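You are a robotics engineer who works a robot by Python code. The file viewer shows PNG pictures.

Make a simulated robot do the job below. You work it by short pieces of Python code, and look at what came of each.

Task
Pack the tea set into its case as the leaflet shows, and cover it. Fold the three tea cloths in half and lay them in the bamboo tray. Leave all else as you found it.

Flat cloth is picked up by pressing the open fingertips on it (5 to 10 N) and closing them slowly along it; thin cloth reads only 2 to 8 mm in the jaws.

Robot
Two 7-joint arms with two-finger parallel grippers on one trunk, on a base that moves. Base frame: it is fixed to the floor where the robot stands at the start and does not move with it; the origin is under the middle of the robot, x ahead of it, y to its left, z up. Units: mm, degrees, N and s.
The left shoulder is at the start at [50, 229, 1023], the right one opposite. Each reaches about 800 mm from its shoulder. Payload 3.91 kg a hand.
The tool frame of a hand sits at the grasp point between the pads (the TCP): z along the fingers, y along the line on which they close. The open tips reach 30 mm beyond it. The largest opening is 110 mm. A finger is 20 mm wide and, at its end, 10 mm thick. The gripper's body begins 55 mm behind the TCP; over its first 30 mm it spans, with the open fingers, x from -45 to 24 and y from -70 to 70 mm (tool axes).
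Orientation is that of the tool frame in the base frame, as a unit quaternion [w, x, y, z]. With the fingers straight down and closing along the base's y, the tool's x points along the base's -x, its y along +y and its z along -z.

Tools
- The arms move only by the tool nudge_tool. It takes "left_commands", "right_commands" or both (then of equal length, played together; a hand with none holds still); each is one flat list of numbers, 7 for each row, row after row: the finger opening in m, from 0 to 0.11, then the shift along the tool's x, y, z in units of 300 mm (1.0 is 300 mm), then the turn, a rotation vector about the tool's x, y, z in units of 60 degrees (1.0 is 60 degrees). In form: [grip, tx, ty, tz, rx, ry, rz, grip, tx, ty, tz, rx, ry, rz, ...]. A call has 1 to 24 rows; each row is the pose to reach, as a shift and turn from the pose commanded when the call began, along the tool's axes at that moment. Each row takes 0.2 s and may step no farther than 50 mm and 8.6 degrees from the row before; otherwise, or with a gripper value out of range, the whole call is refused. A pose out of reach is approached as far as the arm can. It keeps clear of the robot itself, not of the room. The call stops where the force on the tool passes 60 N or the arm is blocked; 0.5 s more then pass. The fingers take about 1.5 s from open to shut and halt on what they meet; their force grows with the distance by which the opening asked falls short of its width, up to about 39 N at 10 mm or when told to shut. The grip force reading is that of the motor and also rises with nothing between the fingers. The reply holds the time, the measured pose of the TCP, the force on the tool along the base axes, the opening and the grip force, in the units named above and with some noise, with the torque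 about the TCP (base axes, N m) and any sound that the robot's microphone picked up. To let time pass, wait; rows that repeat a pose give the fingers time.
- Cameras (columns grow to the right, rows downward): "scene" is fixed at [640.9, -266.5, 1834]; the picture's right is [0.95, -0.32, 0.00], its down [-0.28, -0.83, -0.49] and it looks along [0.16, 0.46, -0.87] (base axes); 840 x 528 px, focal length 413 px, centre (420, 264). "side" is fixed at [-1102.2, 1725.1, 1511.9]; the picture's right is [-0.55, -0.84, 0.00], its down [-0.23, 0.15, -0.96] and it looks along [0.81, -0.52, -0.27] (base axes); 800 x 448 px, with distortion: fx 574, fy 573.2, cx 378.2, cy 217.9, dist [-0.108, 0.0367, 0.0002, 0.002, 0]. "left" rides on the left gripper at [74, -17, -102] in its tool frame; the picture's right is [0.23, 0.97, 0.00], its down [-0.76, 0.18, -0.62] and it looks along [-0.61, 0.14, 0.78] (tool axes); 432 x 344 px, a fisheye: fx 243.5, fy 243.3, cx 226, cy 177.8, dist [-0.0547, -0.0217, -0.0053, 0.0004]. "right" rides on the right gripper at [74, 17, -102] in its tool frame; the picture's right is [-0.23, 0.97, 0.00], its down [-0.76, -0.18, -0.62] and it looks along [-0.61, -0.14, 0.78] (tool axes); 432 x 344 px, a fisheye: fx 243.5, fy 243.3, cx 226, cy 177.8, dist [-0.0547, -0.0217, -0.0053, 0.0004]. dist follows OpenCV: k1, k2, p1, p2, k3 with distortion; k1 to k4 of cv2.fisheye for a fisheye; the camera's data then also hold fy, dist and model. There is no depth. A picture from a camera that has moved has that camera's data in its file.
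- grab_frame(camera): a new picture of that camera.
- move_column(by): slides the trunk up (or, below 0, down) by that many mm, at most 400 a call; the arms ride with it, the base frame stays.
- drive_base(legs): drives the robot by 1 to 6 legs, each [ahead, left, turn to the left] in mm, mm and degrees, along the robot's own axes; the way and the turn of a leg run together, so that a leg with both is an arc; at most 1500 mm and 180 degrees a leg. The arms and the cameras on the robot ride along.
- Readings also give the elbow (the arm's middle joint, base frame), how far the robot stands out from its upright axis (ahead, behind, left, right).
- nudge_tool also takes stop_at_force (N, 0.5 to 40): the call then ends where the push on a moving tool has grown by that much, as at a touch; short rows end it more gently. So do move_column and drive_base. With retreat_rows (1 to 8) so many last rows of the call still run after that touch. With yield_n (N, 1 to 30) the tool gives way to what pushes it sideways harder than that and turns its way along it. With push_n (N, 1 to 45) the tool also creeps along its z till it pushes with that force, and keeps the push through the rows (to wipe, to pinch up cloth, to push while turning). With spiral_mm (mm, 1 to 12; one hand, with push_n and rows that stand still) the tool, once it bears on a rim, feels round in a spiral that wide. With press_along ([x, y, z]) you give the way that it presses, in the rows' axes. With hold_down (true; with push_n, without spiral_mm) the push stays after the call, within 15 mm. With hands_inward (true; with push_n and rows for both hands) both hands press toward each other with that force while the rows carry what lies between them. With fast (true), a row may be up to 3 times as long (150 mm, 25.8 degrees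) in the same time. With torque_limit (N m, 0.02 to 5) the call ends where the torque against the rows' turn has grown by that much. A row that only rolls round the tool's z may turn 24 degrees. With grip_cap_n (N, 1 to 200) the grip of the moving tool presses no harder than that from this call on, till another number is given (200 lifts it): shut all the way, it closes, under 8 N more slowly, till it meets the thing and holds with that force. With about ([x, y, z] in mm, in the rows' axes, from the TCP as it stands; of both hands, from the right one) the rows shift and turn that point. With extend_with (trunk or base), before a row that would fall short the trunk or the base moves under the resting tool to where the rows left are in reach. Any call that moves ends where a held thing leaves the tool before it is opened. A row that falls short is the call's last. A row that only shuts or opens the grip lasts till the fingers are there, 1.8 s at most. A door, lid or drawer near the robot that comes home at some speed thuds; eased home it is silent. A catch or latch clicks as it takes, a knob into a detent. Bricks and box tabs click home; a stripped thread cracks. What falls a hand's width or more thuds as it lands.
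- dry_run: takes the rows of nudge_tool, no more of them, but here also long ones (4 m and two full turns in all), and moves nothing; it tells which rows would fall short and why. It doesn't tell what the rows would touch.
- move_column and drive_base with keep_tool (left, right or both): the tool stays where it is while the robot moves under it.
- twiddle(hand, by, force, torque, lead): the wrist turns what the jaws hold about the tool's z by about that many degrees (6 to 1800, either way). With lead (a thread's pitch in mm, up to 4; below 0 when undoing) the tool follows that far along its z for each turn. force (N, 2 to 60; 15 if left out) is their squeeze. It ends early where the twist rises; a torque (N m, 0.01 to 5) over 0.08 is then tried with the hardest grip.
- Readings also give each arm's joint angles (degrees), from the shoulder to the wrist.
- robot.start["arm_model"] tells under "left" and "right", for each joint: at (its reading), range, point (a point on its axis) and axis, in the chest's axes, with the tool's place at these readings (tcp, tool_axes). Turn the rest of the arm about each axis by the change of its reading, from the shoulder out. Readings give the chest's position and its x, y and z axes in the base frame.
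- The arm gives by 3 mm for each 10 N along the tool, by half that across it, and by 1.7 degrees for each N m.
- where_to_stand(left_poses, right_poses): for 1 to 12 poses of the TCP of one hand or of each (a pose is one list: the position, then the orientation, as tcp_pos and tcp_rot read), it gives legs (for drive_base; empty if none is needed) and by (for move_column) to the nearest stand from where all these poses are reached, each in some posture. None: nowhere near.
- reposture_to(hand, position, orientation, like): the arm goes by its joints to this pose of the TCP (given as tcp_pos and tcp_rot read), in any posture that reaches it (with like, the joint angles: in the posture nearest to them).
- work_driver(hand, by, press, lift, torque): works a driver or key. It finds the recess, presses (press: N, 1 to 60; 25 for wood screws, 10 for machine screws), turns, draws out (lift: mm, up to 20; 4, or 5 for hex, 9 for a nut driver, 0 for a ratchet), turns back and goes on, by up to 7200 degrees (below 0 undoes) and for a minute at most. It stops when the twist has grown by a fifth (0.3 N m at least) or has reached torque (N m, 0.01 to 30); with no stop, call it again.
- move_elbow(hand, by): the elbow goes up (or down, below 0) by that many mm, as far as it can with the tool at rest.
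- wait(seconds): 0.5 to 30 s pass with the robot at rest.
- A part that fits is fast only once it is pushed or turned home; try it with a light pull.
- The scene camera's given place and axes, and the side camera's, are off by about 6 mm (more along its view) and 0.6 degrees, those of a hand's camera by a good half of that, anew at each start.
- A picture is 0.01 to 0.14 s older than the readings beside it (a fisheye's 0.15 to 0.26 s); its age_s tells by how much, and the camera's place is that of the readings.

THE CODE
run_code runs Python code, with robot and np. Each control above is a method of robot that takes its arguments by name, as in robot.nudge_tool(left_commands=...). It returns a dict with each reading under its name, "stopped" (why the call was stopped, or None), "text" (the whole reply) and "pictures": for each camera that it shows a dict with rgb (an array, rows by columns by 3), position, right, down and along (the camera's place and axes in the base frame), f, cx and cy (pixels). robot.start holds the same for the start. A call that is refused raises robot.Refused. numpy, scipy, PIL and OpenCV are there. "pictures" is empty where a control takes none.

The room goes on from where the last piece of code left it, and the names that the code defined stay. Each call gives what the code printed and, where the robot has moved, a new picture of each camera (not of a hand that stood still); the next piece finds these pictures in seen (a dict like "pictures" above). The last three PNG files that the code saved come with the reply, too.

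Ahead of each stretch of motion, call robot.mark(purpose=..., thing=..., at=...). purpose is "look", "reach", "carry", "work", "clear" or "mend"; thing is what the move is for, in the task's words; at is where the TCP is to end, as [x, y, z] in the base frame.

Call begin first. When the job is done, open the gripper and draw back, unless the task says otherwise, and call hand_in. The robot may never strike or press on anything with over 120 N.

Request:
begin()

```text
The code runs in /workdir/runs/start0.
clock: 0.0
left_tcp_pos: [362.5, 330.4, 943.6]
left_tcp_rot: [0.002, 0.0, 1.0, -0.002]
left_wrist_force: [0.0, 0.0, 0.0]
left_wrist_torque: [0.0, 0.0, 0.0]
left_opening: 110.0
left_grip_force: 0.1
left_joint angles: [-17.8, 118.0, 26.1, 118.5, 116.3, -82.3, 37.4]
left_elbow: [114.0, 498.0, 1163.9]
right_tcp_pos: [417.3, -37.3, 948.9]
right_tcp_rot: [0.001, -0.004, 1.0, 0.003]
right_wrist_force: [0.0, 0.0, 0.0]
right_wrist_torque: [0.0, 0.0, 0.0]
right_opening: 110.0
right_grip_force: 0.1
right_joint angles: [111.9, 21.5, -95.3, 98.2, -69.5, 89.7, -104.7]
right_elbow: [325.1, -324.0, 1132.1]
trunk travel left (down, up): [-243.0, 260.0]
robot x, y, heading: [-4.0, 2.7, -0.0]
stands out: [460.0, 300.0, 570.0, 380.0]
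chest position: [0.2, -0.1, 1023.1]
chest axes: [[1.0, 0.0, 0.0], [0.0, 1.0, 0.0], [0.0, 0.0, 1.0]]
at 0 s; pictures: scene, right, left, side
```

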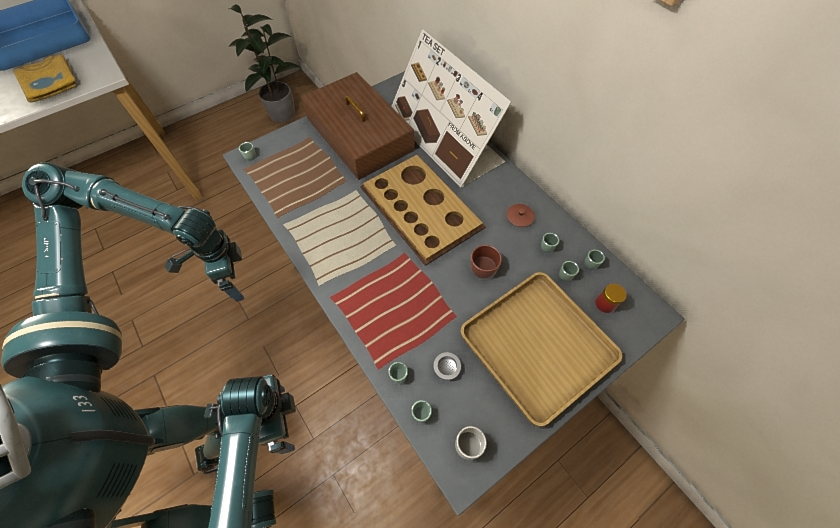

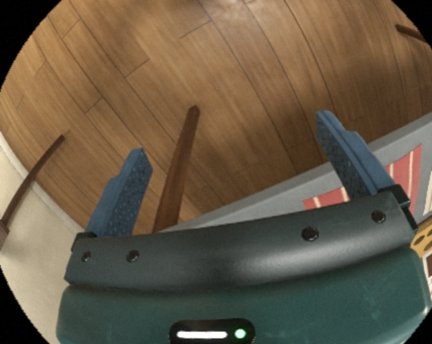

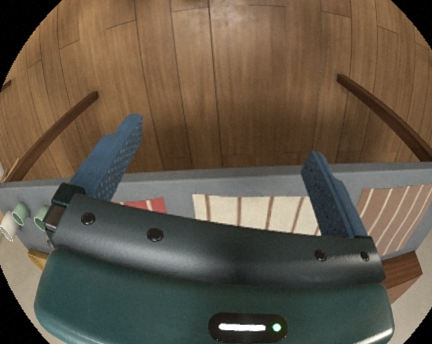

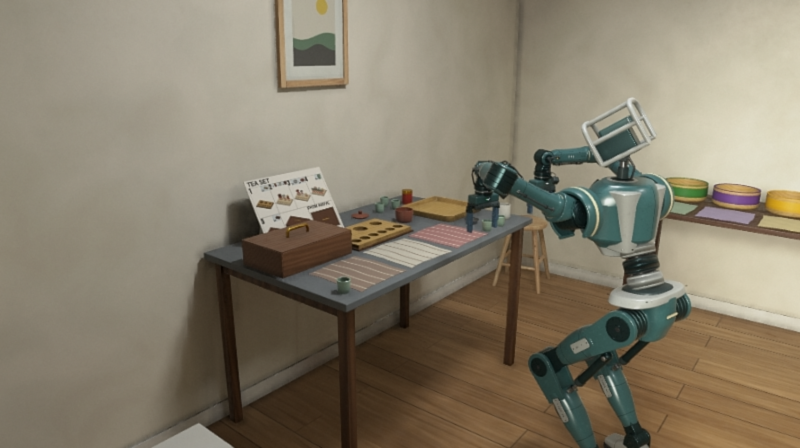

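```python
import os, json, cv2
from PIL import Image
print(os.getcwd(), os.listdir('.'))
print(robot.start.keys())
for k,v in robot.start['pictures'].items():
    print(k, {a:(b if a!='rgb' else b.shape) for a,b in v.items()})
print(robot.start['arm_model'])
def crop(img, x0,y0,x1,y1, s, name, interp=cv2.INTER_CUBIC):
    c = img[y0:y1,x0:x1]
    c = cv2.resize(c,None,fx=s,fy=s,interpolation=interp)
    Image.fromarray(c).save(name)
    return c
sc = robot.start['pictures']['scene']['rgb']
crop(sc,380,20,530,195,6,'leaf.png')
crop(sc,210,50,700,520,2.5,'table.png')
crop(robot.start['pictures']['side']['rgb'],200,150,540,320,4,'side.png')
```

```text
/workdir/runs/start0 ['now.json', '.link', '.new', '.mark', '.shown', 'printed.txt', 'pics']
dict_keys(['stopped', 'text', 'clock', 'left_tcp_pos', 'left_tcp_rot', 'left_wrist_force', 'left_wrist_torque', 'left_opening', 'left_grip_force', 'left_joint angles', 'left_elbow', 'right_tcp_pos', 'right_tcp_rot', 'right_wrist_force', 'right_wrist_torque', 'right_opening', 'right_grip_force', 'right_joint angles', 'right_elbow', 'trunk travel left (down, up)', 'robot x, y, heading', 'stands out', 'chest position', 'chest axes', 'pictures', 'arm_model'])
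scene {'position': array([ 640.9, -266.5, 1834. ]), 'right': array([ 0.9466, -0.3224,  0.    ]), 'down': array([-0.2812, -0.8256, -0.4892]), 'along': array([ 0.1577,  0.463 , -0.8722]), 'f': 413.4, 'cx': 420.0, 'cy': 264.0, 'age_s': 0.093, 'rgb': (528, 840, 3)}
right {'position': array([ 343.3,  -20.9, 1050.4]), 'right': array([0.2198, 0.9755, 0.0061]), 'down': array([ 0.7617, -0.1755,  0.6236]), 'along': array([ 0.6094, -0.1324, -0.7817]), 'f': 243.5, 'cx': 226.0, 'cy': 177.8, 'fy': 243.3, 'dist': array([-0.0547, -0.0217, -0.0053,  0.0004]), 'model': 'fisheye', 'age_s': 0.182, 'rgb': (344, 432, 3)}
left {'position': array([ 288.2,  312.8, 1045.1]), 'right': array([-0.226 ,  0.9742, -0.0038]), 'down': array([0.7596, 0.1786, 0.6254]), 'along': array([ 0.6098,  0.1384, -0.7803]), 'f': 243.5, 'cx': 226.0, 'cy': 177.8, 'fy': 243.3, 'dist': array([-0.0547, -0.0217, -0.0053,  0.0004]), 'model': 'fisheye', 'age_s': 0.192, 'rgb': (344, 432, 3)}
side {'position': array([-1102.2,  1725.1,  1511.9]), 'right': array([-0.5455, -0.8381,  0.    ]), 'down': array([-0.2282,  0.1485, -0.9622]), 'along': array([ 0.8064, -0.5249, -0.2723]), 'f': 574.0, 'cx': 378.2, 'cy': 217.9, 'fy': 573.2, 'dist': array([-0.108 ,  0.0367,  0.0002,  0.002 ,  0.    ]), 'model': 'radial', 'age_s': 0.07, 'rgb': (448, 800, 3)}
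{'left': {'at': [-17.76, 118.05, 26.07, 118.52, 116.34, -82.26, 37.42], 'range': [[-66.0, 170.0], [-23.0, 147.0], [-147.0, 147.0], [2.0, 144.0], [-164.0, 164.0], [-115.0, 115.0], [-172.0, 172.0]], 'point': [[50.0, 164.6, 0.0], [50.0, 229.0, 0.0], [63.3, 311.1, 41.6], [113.9, 498.5, 140.7], [201.3, 454.1, 137.0], [361.9, 331.1, 110.5], [362.0, 330.9, 55.5]], 'axis': [[0.0, -1.0, 0.0], [0.9523, 0.0, -0.305], [-0.1434, -0.8825, -0.4478], [0.1768, 0.4224, -0.889], [-0.7871, 0.603, 0.13], [-0.6081, -0.7939, 0.001], [-0.0032, 0.0037, 1.0]], 'slides': [False, False, False, False, False, False, False], 'tcp': [362.5, 330.4, -79.5], 'tool_axes': [[-1.0, 0.0005, -0.0032], [0.0005, 1.0, -0.0037], [0.0032, -0.0037, -1.0]]}, 'right': {'at': [111.88, 21.54, -95.3, 98.23, -69.5, 89.72, -104.74], 'range': [[-66.0, 170.0], [-23.0, 147.0], [-147.0, 147.0], [2.0, 144.0], [-164.0, 164.0], [-115.0, 115.0], [-172.0, 172.0]], 'point': [[50.0, -164.6, 0.0], [50.0, -229.0, 0.0], [130.3, -263.1, 32.2], [325.0, -324.3, 108.5], [366.8, -235.9, 115.5], [417.1, -38.2, 115.6], [417.2, -37.9, 60.6]], 'axis': [[0.0, -1.0, 0.0], [0.3727, 0.0, -0.928], [0.8631, -0.3672, 0.3467], [-0.3396, 0.0859, 0.9366], [0.2463, 0.9692, 0.0004], [-0.9692, 0.2463, -0.0001], [0.0013, 0.005, -1.0]], 'slides': [False, False, False, False, False, False, False], 'tcp': [417.3, -37.2, -74.4], 'tool_axes': [[-1.0, -0.0084, -0.0014], [-0.0084, 1.0, 0.005], [0.0013, 0.005, -1.0]]}}
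at 0 s; pictures: leaf.png, table.png, side.png
```

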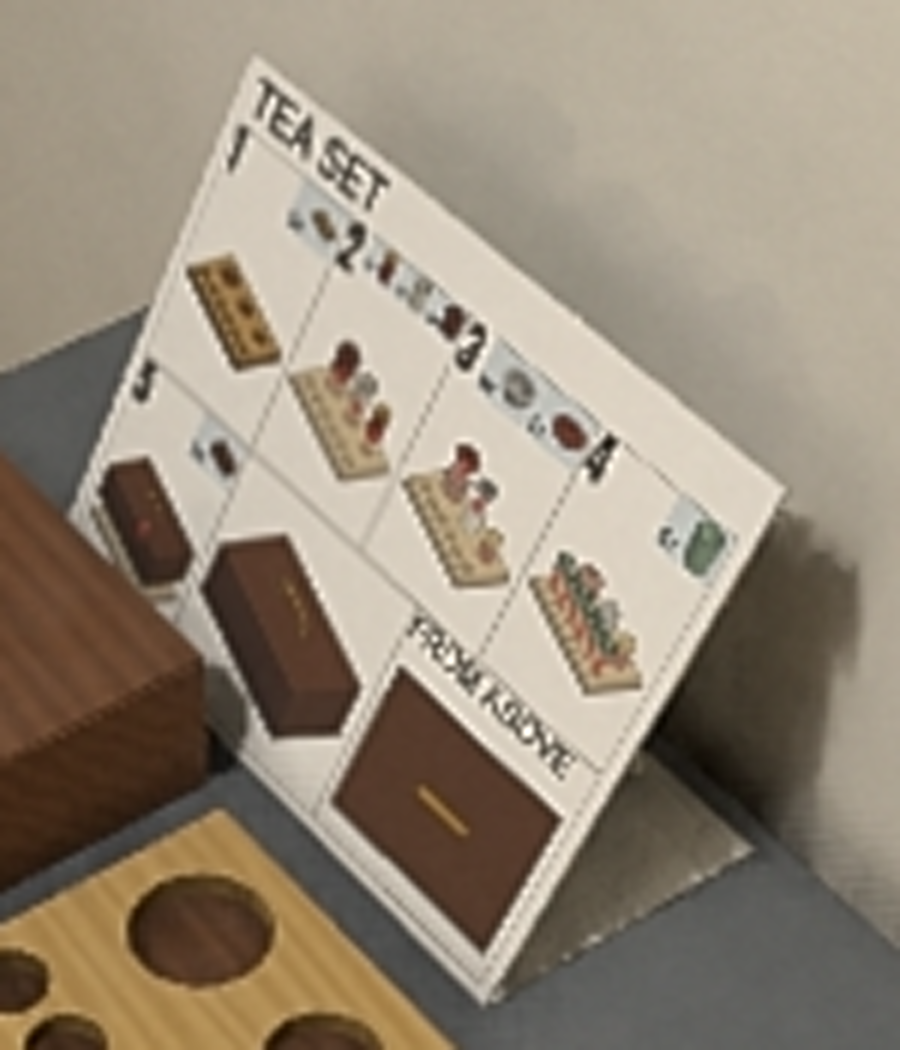

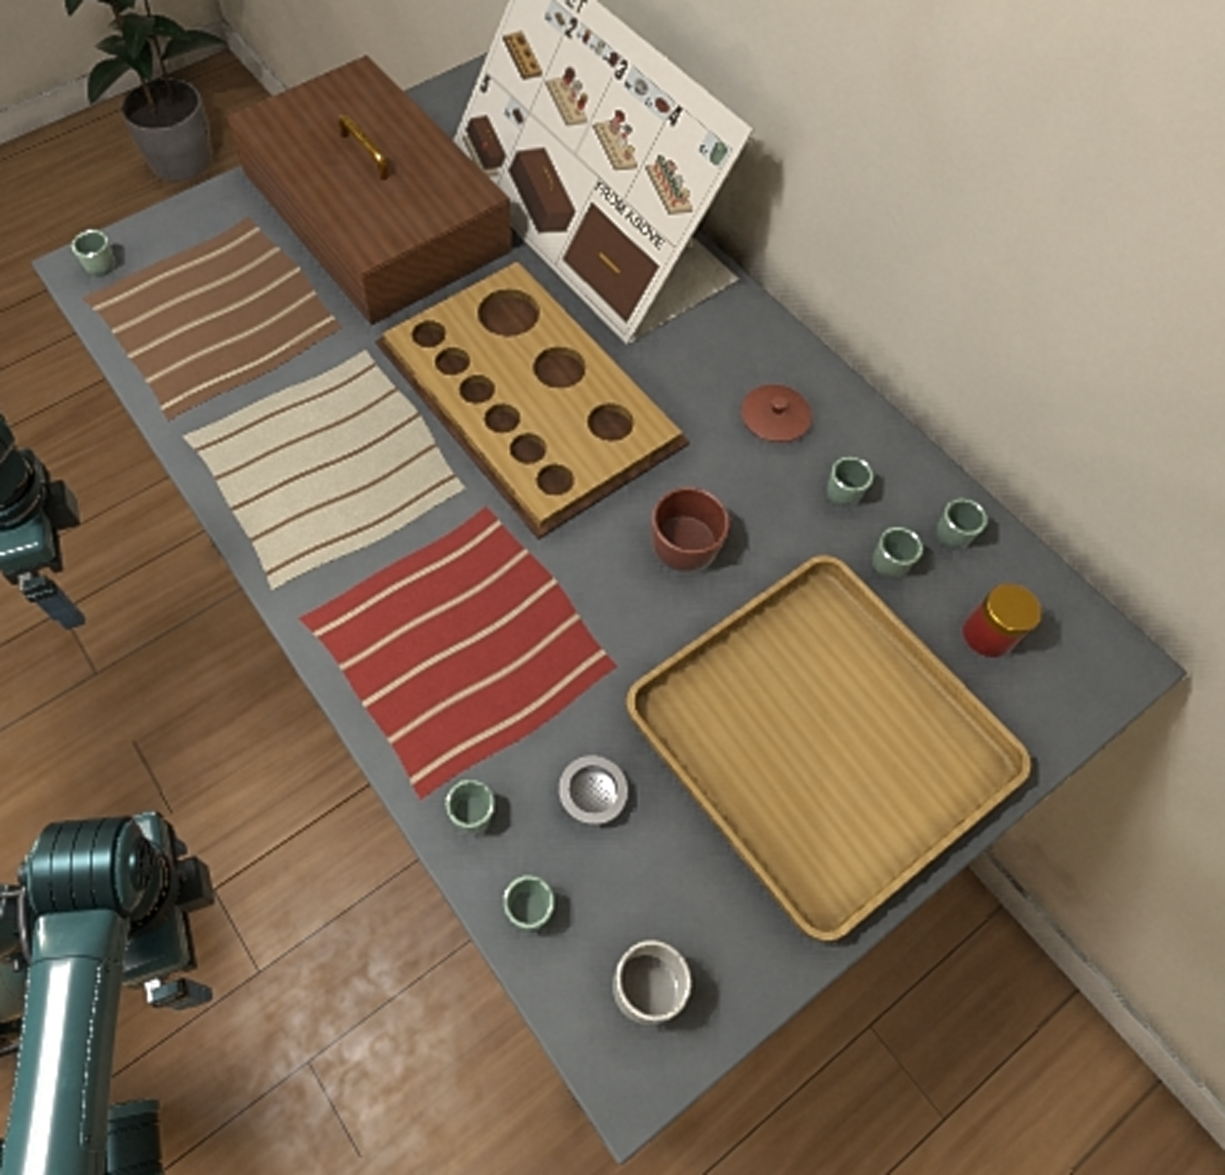

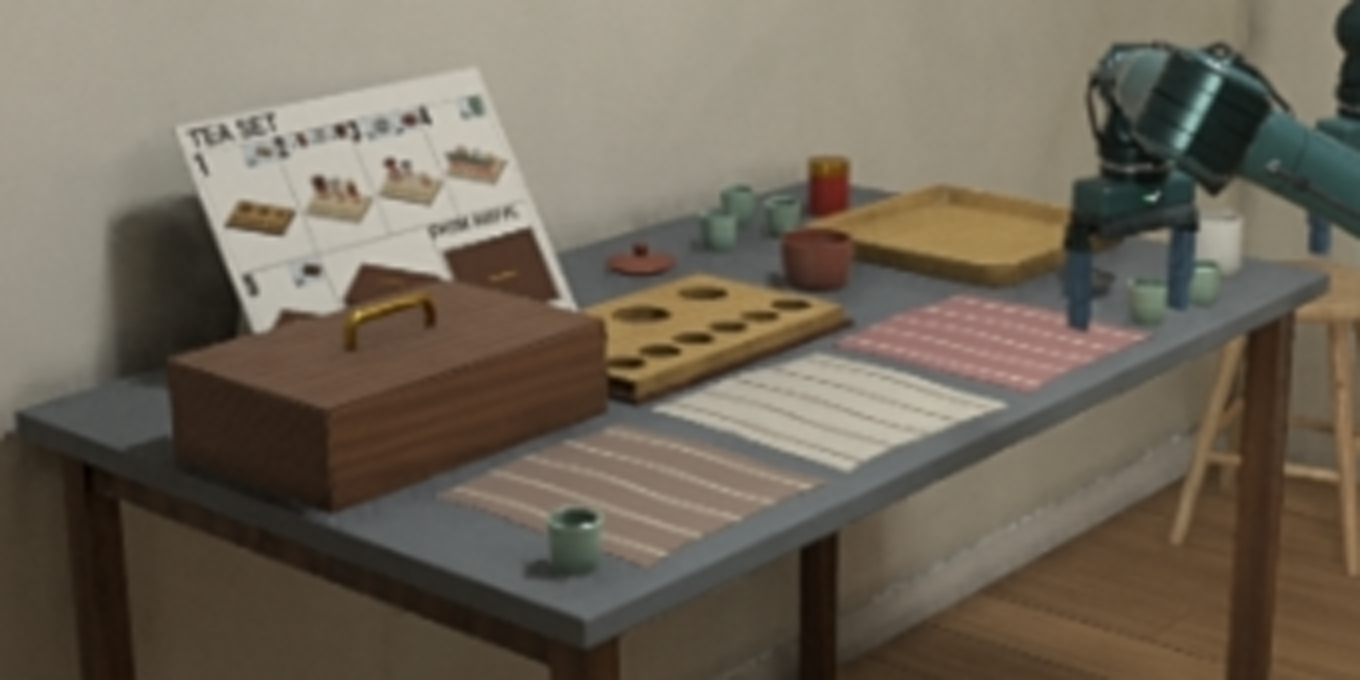

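```python
from scipy.spatial.transform import Rotation as Rot
from scipy.optimize import least_squares
def cam_R(c): 
    return np.array([c['right'],c['down'],c['along']],float)
def proj(c,P):
    P=np.atleast_2d(np.array(P,float))
    Q=(P-np.array(c['position']))@cam_R(c).T
    m=c.get('model')
    fx=c['f']; fy=c.get('fy',fx)
    if m=='fisheye':
        r=np.hypot(Q[:,0],Q[:,1]); th=np.arctan2(r,Q[:,2]); k=c['dist']
        thd=th*(1+k[0]*th**2+k[1]*th**4+k[2]*th**6+k[3]*th**8)
        s=thd/np.maximum(r,1e-9)
        return np.c_[fx*Q[:,0]*s+c['cx'],fy*Q[:,1]*s+c['cy']]
    x=Q[:,0]/Q[:,2]; y=Q[:,1]/Q[:,2]
    if m=='radial':
        k1,k2,p1,p2,k3=c['dist']; r2=x*x+y*y
        rad=1+k1*r2+k2*r2**2+k3*r2**3
        x,y=x*rad+2*p1*x*y+p2*(r2+2*x*x), y*rad+p1*(r2+2*y*y)+2*p2*x*y
    return np.c_[fx*x+c['cx'],fy*y+c['cy']]
def ray(c,uv):
    uv=np.atleast_2d(np.array(uv,float))
    fx=c['f']; fy=c.get('fy',fx); m=c.get('model')
    x=(uv[:,0]-c['cx'])/fx; y=(uv[:,1]-c['cy'])/fy
    if m=='fisheye':
        thd=np.hypot(x,y); th=thd.copy(); k=c['dist']
        for _ in range(30):
            f=th*(1+k[0]*th**2+k[1]*th**4+k[2]*th**6+k[3]*th**8)-thd
            df=1+3*k[0]*th**2+5*k[1]*th**4+7*k[2]*th**6+9*k[3]*th**8
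            th=th-f/df
        s=np.sin(th)/np.maximum(thd,1e-9)
        d=np.c_[x*s,y*s,np.cos(th)]
    else:
        if m=='radial':
            K=np.array([[fx,0,c['cx']],[0,fy,c['cy']],[0,0,1]])
            p=cv2.undistortPoints(uv.reshape(-1,1,2),K,np.array(c['dist'],float)).reshape(-1,2)
            x,y=p[:,0],p[:,1]
        d=np.c_[x,y,np.ones(len(x))]
    d=d@cam_R(c); return d/np.linalg.norm(d,axis=1)[:,None]
def onz(c,uv,z):
    d=ray(c,uv); p=np.array(c['position'],float)
    t=(z-p[2])/d[:,2]; return p+d*t[:,None]
def tri(obs):
    A=np.zeros((3,3)); b=np.zeros(3); L=[]
    for c,uv in obs:
        d=ray(c,uv)[0]; p=np.array(c['position'],float); M=np.eye(3)-np.outer(d,d); A+=M; b+=M@p; L.append((M,p))
    X=np.linalg.solve(A,b)
    return X,[round(float(np.linalg.norm(M@(X-p))),1) for M,p in L]
def avg(cam,n=8):
    fr=[]
    for i in range(n):
        r=robot.grab_frame(camera=cam); c=r['pictures'][cam]; fr.append(c['rgb'].astype(np.float32))
    c=dict(c); c['rgb']=np.clip(np.mean(fr,0),0,255).astype(np.uint8); return c
np.set_printoptions(precision=1,suppress=True,linewidth=150)
S0=avg('scene',10); D0=avg('side',10)
# table corners
pairs={'FL':((210+33/2.5,50+262/2.5),(200+586/4,150+621/4)),
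'FR':((210+620/2.5,50+1163/2.5),(200+1328/4,150+275/4)),
'covtop near':((210+228/2.5,50+107/2.5),(200+328/4,150+406/4)),
'cov top far':((210+365/2.5,50+56/2.5),(200+168/4,150+360/4)),
'cov top near right':((210+363/2.5,50+274/2.5),(200+605/4,150+320/4)),
'leaf TL':((380+253/6,20+55/6),(200+176/4,150+125/4)),
'leaf TR':((380+785/6,20+490/6),(200+477/4,150+66/4)),
'red c':((210+301/2.5,50+618/2.5),(200+1035/4,150+392/4)),
'white c':((210+184/2.5,50+436/2.5),(200+850/4,150+472/4)),
}
for k,(a,b) in pairs.items(): print(k,tri([(S0,a),(D0,b)]))
crop(S0['rgb'],380,20,530,195,6,'leaf.png',cv2.INTER_LANCZOS4)
crop(D0['rgb'],235,160,355,240,9,'leaf2.png',cv2.INTER_LANCZOS4)
print(robot.grab_frame(camera='scene')['text'])
```

```text
FL (array([325. , 920.1, 770.8]), [6.5, 6.5])
FR (array([ 706.6, -330.9,  761.5]), [2.7, 2.7])
covtop near (array([637.5, 997.2, 876.8]), [13.2, 13.2])
cov top far (array([ 847.7, 1060.4,  868.6]), [8.1, 8.1])
cov top near right (array([740. , 657.7, 866.4]), [7.7, 7.7])
leaf TL (array([1064.6,  961. , 1040.1]), [8.8, 8.8])
leaf TR (array([1188.8,  559.2, 1038.2]), [9.6, 9.6])
red c (array([553.7, 270.7, 771.8]), [8.2, 8.2])
white c (array([472.1, 560. , 772.8]), [7.7, 7.7])
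taken
at 0 s; pictures: leaf.png, leaf2.png
```

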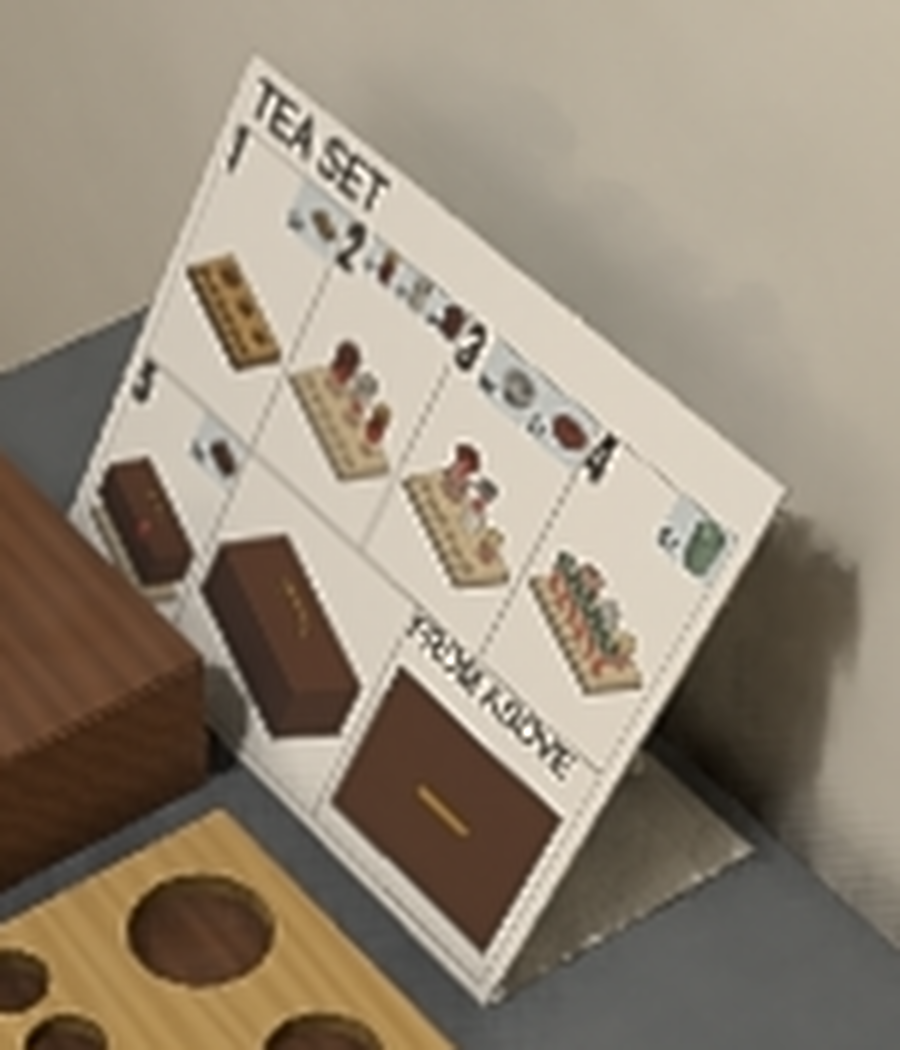

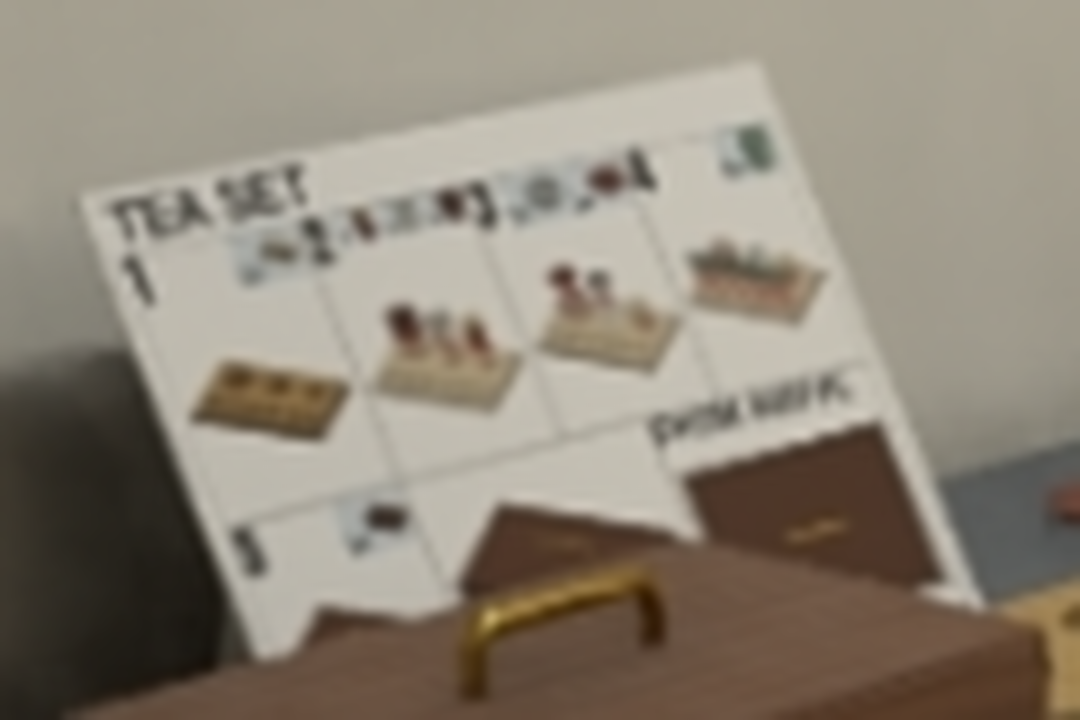

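```python
src=np.float32([[380+253/6,20+55/6],[380+785/6,20+490/6],[380+487/6,20+1003/6],[380+55/6,20+545/6]])-0.5
dst=np.float32([[0,0],[1260,0],[1260,900],[0,900]])
H=cv2.getPerspectiveTransform(src,dst)
Image.fromarray(cv2.warpPerspective(S0['rgb'],H,(1260,900),flags=cv2.INTER_LANCZOS4)).save('leafr.png')
def plan(c,z,x0,x1,y0,y1,s=1.0,name='plan.png',grid=100,marks=()):
    # picture: up=+x, left=+y
    W=int((y1-y0)*s); Hh=int((x1-x0)*s)
    jj,ii=np.meshgrid(np.arange(W),np.arange(Hh))
    P=np.c_[(x1-ii/s).ravel(),(y1-jj/s).ravel(),np.full(W*Hh,z)]
    uv=proj(c,P).astype(np.float32)
    im=cv2.remap(c['rgb'],uv[:,0].reshape(Hh,W),uv[:,1].reshape(Hh,W),cv2.INTER_CUBIC)
    raw=im.copy()
    if grid:
        for x in range(int(np.ceil(x0/grid)*grid),int(x1),grid):
            i=int(round((x1-x)*s)); im[i:i+1,::4]=(0,255,255); cv2.putText(im,str(x),(2,i-2),0,0.45,(255,255,0),1)
        for y in range(int(np.ceil(y0/grid)*grid),int(y1),grid):
            j=int(round((y1-y)*s)); im[::4,j:j+1]=(0,255,255); cv2.putText(im,str(y),(j+2,12),0,0.45,(255,255,0),1)
    for m in marks:
        if len(m)==3: cv2.circle(im,(int(round((y1-m[1])*s)),int(round((x1-m[0])*s))),int(round(m[2]*s)),(255,0,255),1)
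        else: cv2.drawMarker(im,(int(round((y1-m[1])*s)),int(round((x1-m[0])*s))),(255,0,255),0,10,1)
    if name: Image.fromarray(im).save(name)
    return raw
_=plan(S0,765,250,1450,-400,1200,0.9)
```

```text
at 0 s; pictures: leafr.png, plan.png
```

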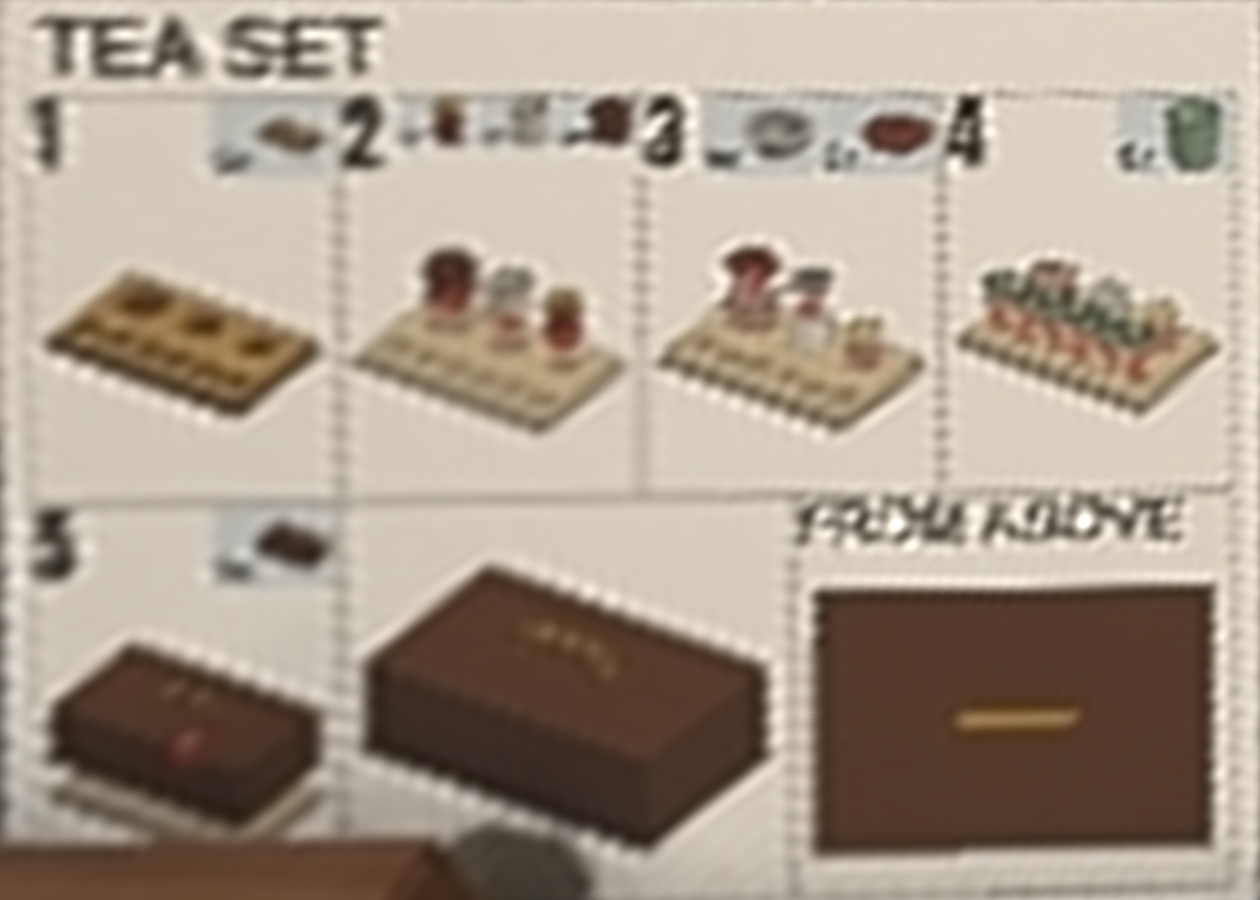

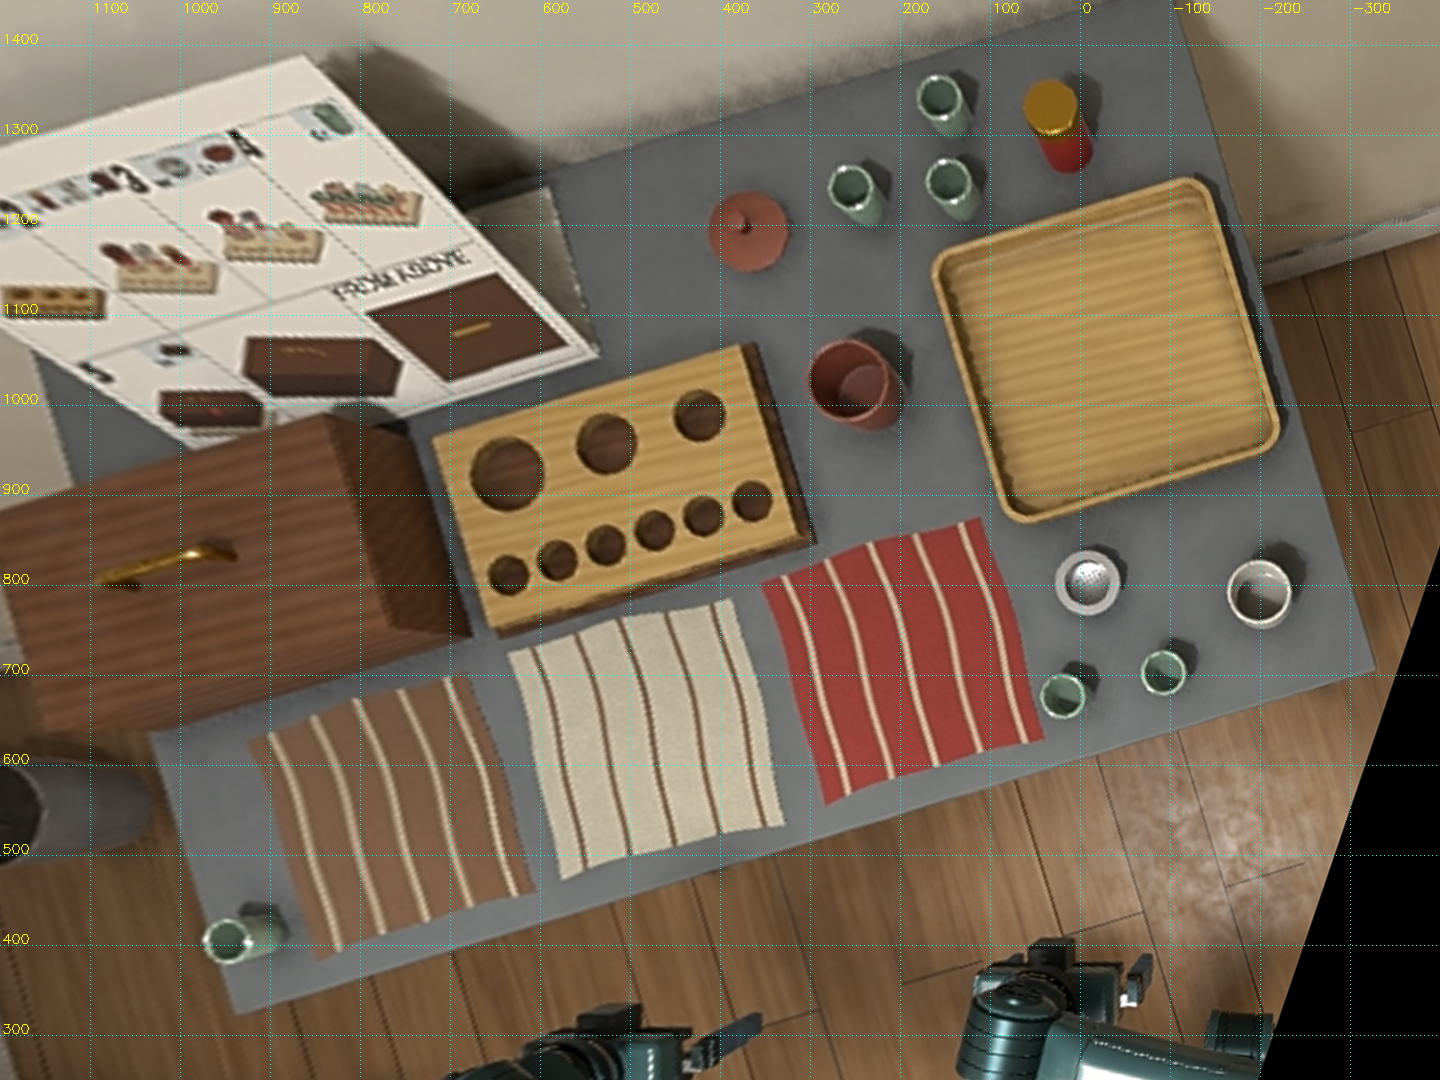

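```python
im=cv2.resize(D0['rgb'][80:448,440:740],None,fx=3,fy=3,interpolation=cv2.INTER_CUBIC)
def pp(P): 
    uv=proj(D0,P)[0]; return (int((uv[0]+.5-440)*3),int((uv[1]+.5-80)*3))
for z in range(300,1300,100):
    cv2.line(im,pp([-300,0,z]),pp([400,0,z]),(255,255,0),1); cv2.putText(im,str(z),pp([-300,0,z]),0,0.5,(255,255,0),1)
for x in range(-300,500,100):
    cv2.line(im,pp([x,0,200]),pp([x,0,1200]),(0,255,255),1); cv2.putText(im,str(x),pp([x,0,1200]),0,0.5,(0,0,255),1)
Image.fromarray(im).save('body.png')
crop(S0['rgb'],0,150,330,528,3,'body2.png')
crop(D0['rgb'],440,80,740,448,3,'body3.png');
```

```text
at 0 s; pictures: body.png, body2.png, body3.png
```

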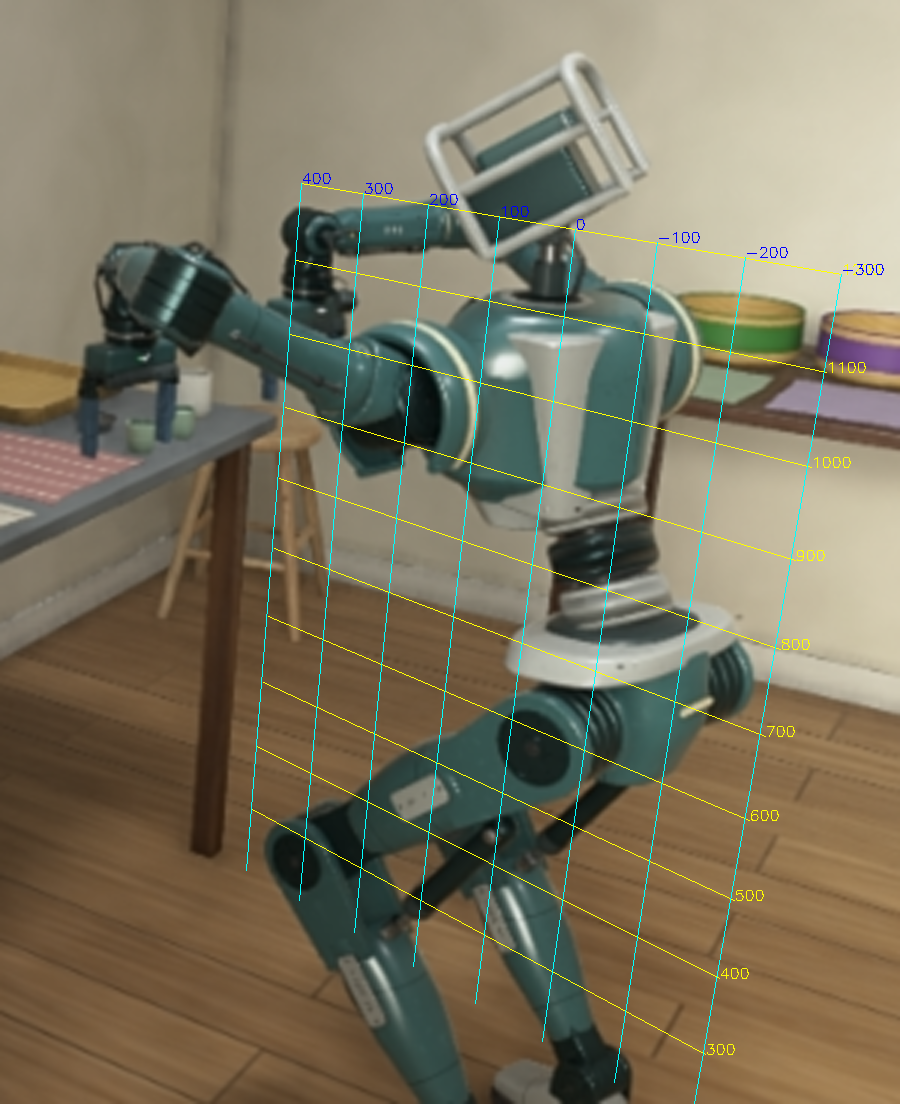

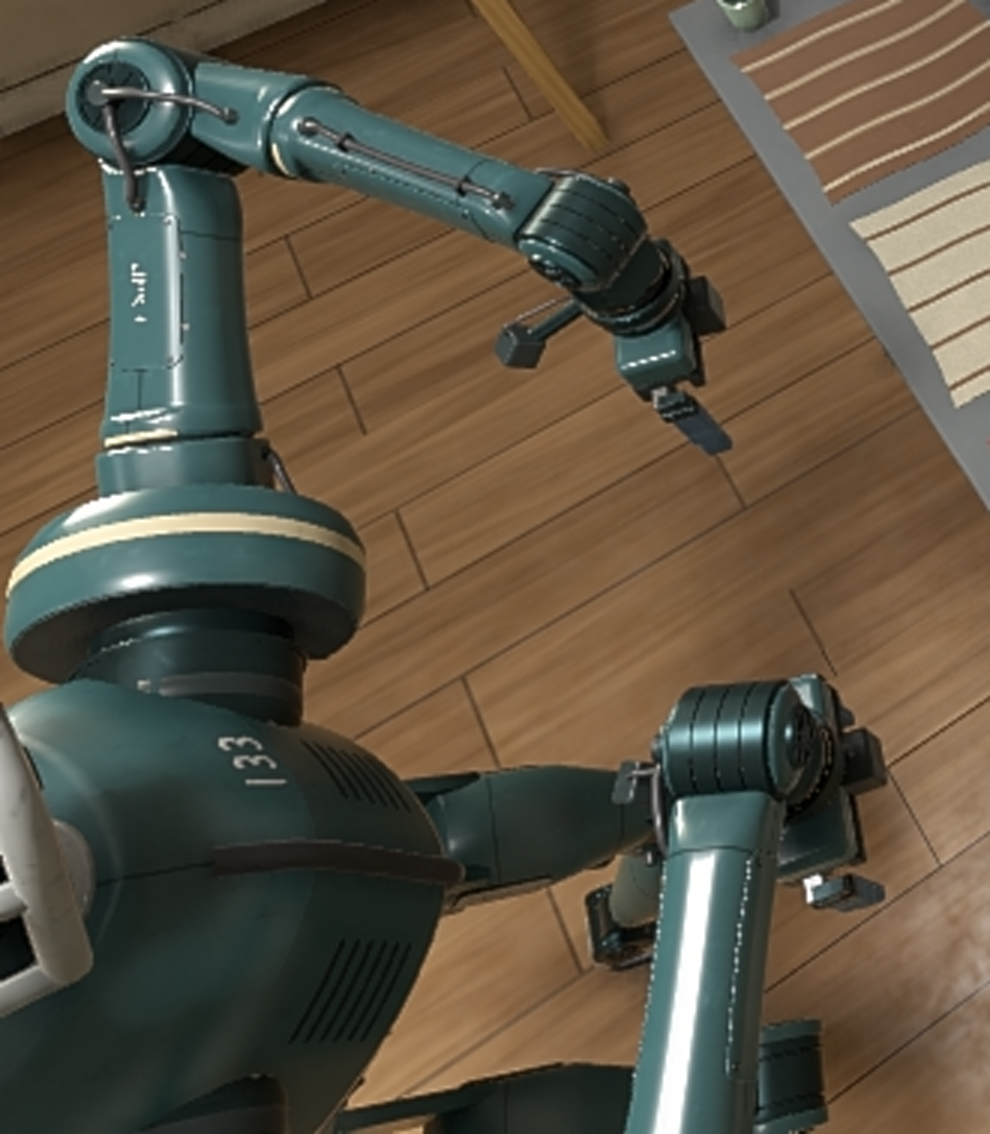

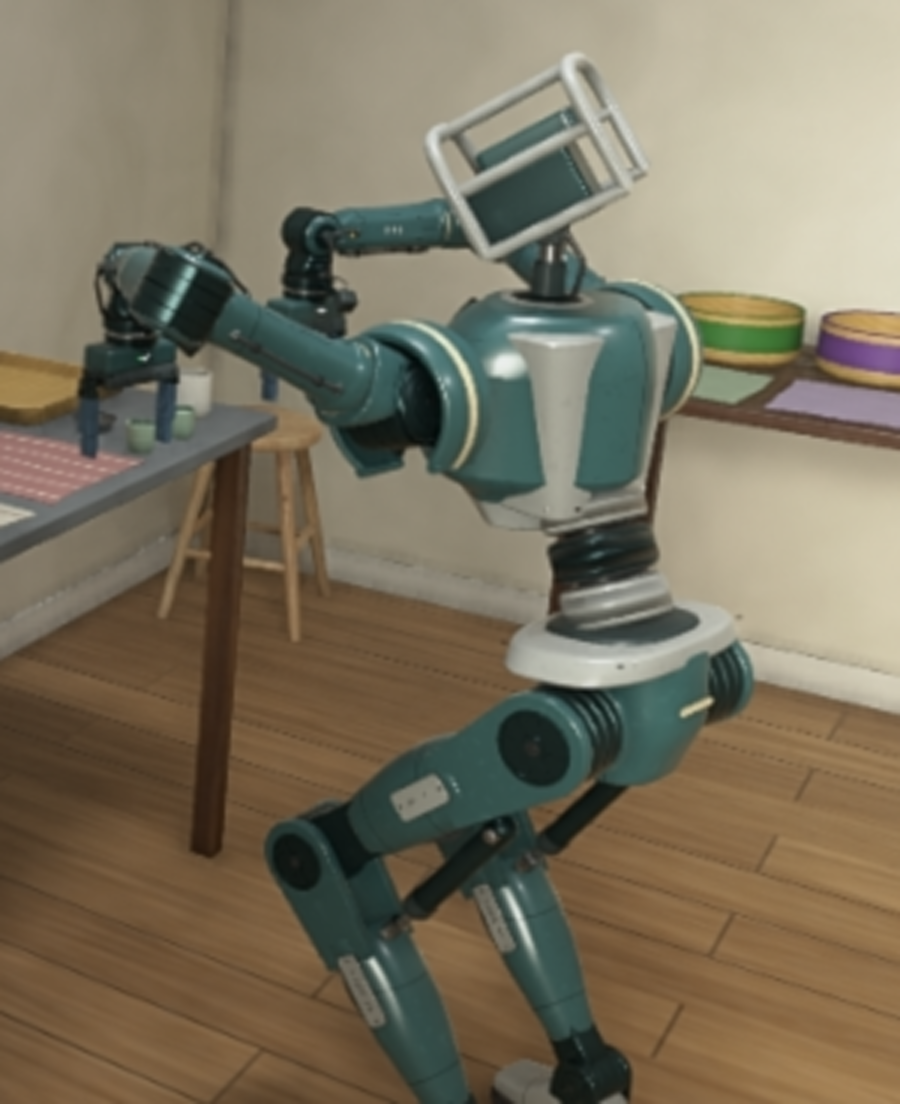

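```python
def cropg(img,x0,y0,x1,y1,s,name,step=10,interp=cv2.INTER_LANCZOS4,pts=(),lines=()):
    c=cv2.resize(img[y0:y1,x0:x1],None,fx=s,fy=s,interpolation=interp)
    f=lambda u,v:(int(round((u+.5-x0)*s-.5)),int(round((v+.5-y0)*s-.5)))
    if step:
        for u in range(int(np.ceil(x0/step)*step),x1,step):
            j=f(u,0)[0]; c[0:8,j]=(255,255,0); cv2.putText(c,str(u),(j-12,20),0,0.4,(255,255,0),1)
            for v in range(int(np.ceil(y0/step)*step),y1,step):
                i=f(u,v)[1]; c[max(i-1,0):i+1,max(j-1,0):j+1]=(0,255,255)
        for v in range(int(np.ceil(y0/step)*step),y1,step):
            i=f(0,v)[1]; c[i,0:8]=(255,255,0); cv2.putText(c,str(v),(9,i+4),0,0.4,(255,255,0),1)
    for p in pts: cv2.drawMarker(c,f(*p),(255,0,255),0,9,1)
    for L in lines:
        cv2.polylines(c,[np.array([f(*p) for p in L],np.int32)],False,(255,0,255),1,cv2.LINE_AA)
    if name: Image.fromarray(c).save(name)
    return c
cropg(S0['rgb'],460,195,640,325,7,'a.png')
cropg(S0['rgb'],375,340,505,470,8,'b.png')
cropg(D0['rgb'],340,180,520,240,8,'c.png')
def quat(R): 
    q=Rot.from_matrix(R).as_quat(); return [float(q[3]),float(q[0]),float(q[1]),float(q[2])]
def qR(q): return Rot.from_quat([q[1],q[2],q[3],q[0]]).as_matrix()
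RD=np.diag([-1.,1,-1])
def Rz(d): return Rot.from_euler('z',d,degrees=True).as_matrix()
def Rtool(yaw,tilt=0,roll=0):
    # yaw: heading of the tool's -x; tilt>0: the fingers point forward (toward heading)
    return Rz(yaw)@Rot.from_euler('y',-tilt,degrees=True).as_matrix()@Rot.from_euler('x',roll,degrees=True).as_matrix()@RD
print(Rtool(0,30))
for nm,p in dict(cup=[1322,145,830],caddy=[1285,15,850],well=[990,430,880]).items():
    for t in (0,30,45):
        r=robot.where_to_stand(right_poses=[p+quat(Rtool(17,t))]); print(nm,t,{k:v for k,v in r.items() if k!='pictures'})
```

```text
[[-0.9  0.   0.5]
 [ 0.   1.   0. ]
 [-0.5  0.  -0.9]]
cup 0 {'stopped': None, 'text': 'legs: [[1125.0, -375.0, 0.0], [0.0, 0.0, 90.0]]\nby: 0.0', 'legs': [[1125.0, -375.0, 0.0], [0.0, 0.0, 90.0]], 'by': 0.0}
cup 30 {'stopped': None, 'text': 'legs: [[1125.0, -375.0, 0.0], [0.0, 0.0, 90.0]]\nby: 0.0', 'legs': [[1125.0, -375.0, 0.0], [0.0, 0.0, 90.0]], 'by': 0.0}
cup 45 {'stopped': None, 'text': 'legs: [[1125.0, -375.0, 0.0], [0.0, 0.0, 90.0]]\nby: 0.0', 'legs': [[1125.0, -375.0, 0.0], [0.0, 0.0, 90.0]], 'by': 0.0}
caddy 0 {'stopped': None, 'text': 'legs: [[1050.0, -450.0, 0.0], [0.0, 0.0, 90.0]]\nby: 0.0', 'legs': [[1050.0, -450.0, 0.0], [0.0, 0.0, 90.0]], 'by': 0.0}
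caddy 30 {'stopped': None, 'text': 'legs: [[975.0, -525.0, 0.0], [0.0, 0.0, 90.0]]\nby: 0.0', 'legs': [[975.0, -525.0, 0.0], [0.0, 0.0, 90.0]], 'by': 0.0}
caddy 45 {'stopped': None, 'text': 'legs: [[375.0, 0.0, 0.0], [0.0, 0.0, 60.0]]\nby: 0.0', 'legs': [[375.0, 0.0, 0.0], [0.0, 0.0, 60.0]], 'by': 0.0}
well 0 {'stopped': None, 'text': 'legs: [[300.0, 225.0, 0.0], [0.0, 0.0, 90.0]]\nby: 0.0', 'legs': [[300.0, 225.0, 0.0], [0.0, 0.0, 90.0]], 'by': 0.0}
well 30 {'stopped': None, 'text': 'legs: [[300.0, 375.0, 0.0], [0.0, 0.0, 30.0]]\nby: 0.0', 'legs': [[300.0, 375.0, 0.0], [0.0, 0.0, 30.0]], 'by': 0.0}
well 45 {'stopped': None, 'text': 'legs: [[375.0, 300.0, 0.0], [0.0, 0.0, 15.0]]\nby: 0.0', 'legs': [[375.0, 300.0, 0.0], [0.0, 0.0, 15.0]], 'by': 0.0}
at 0 s; pictures: scene, side, a.png, b.png, c.png
```

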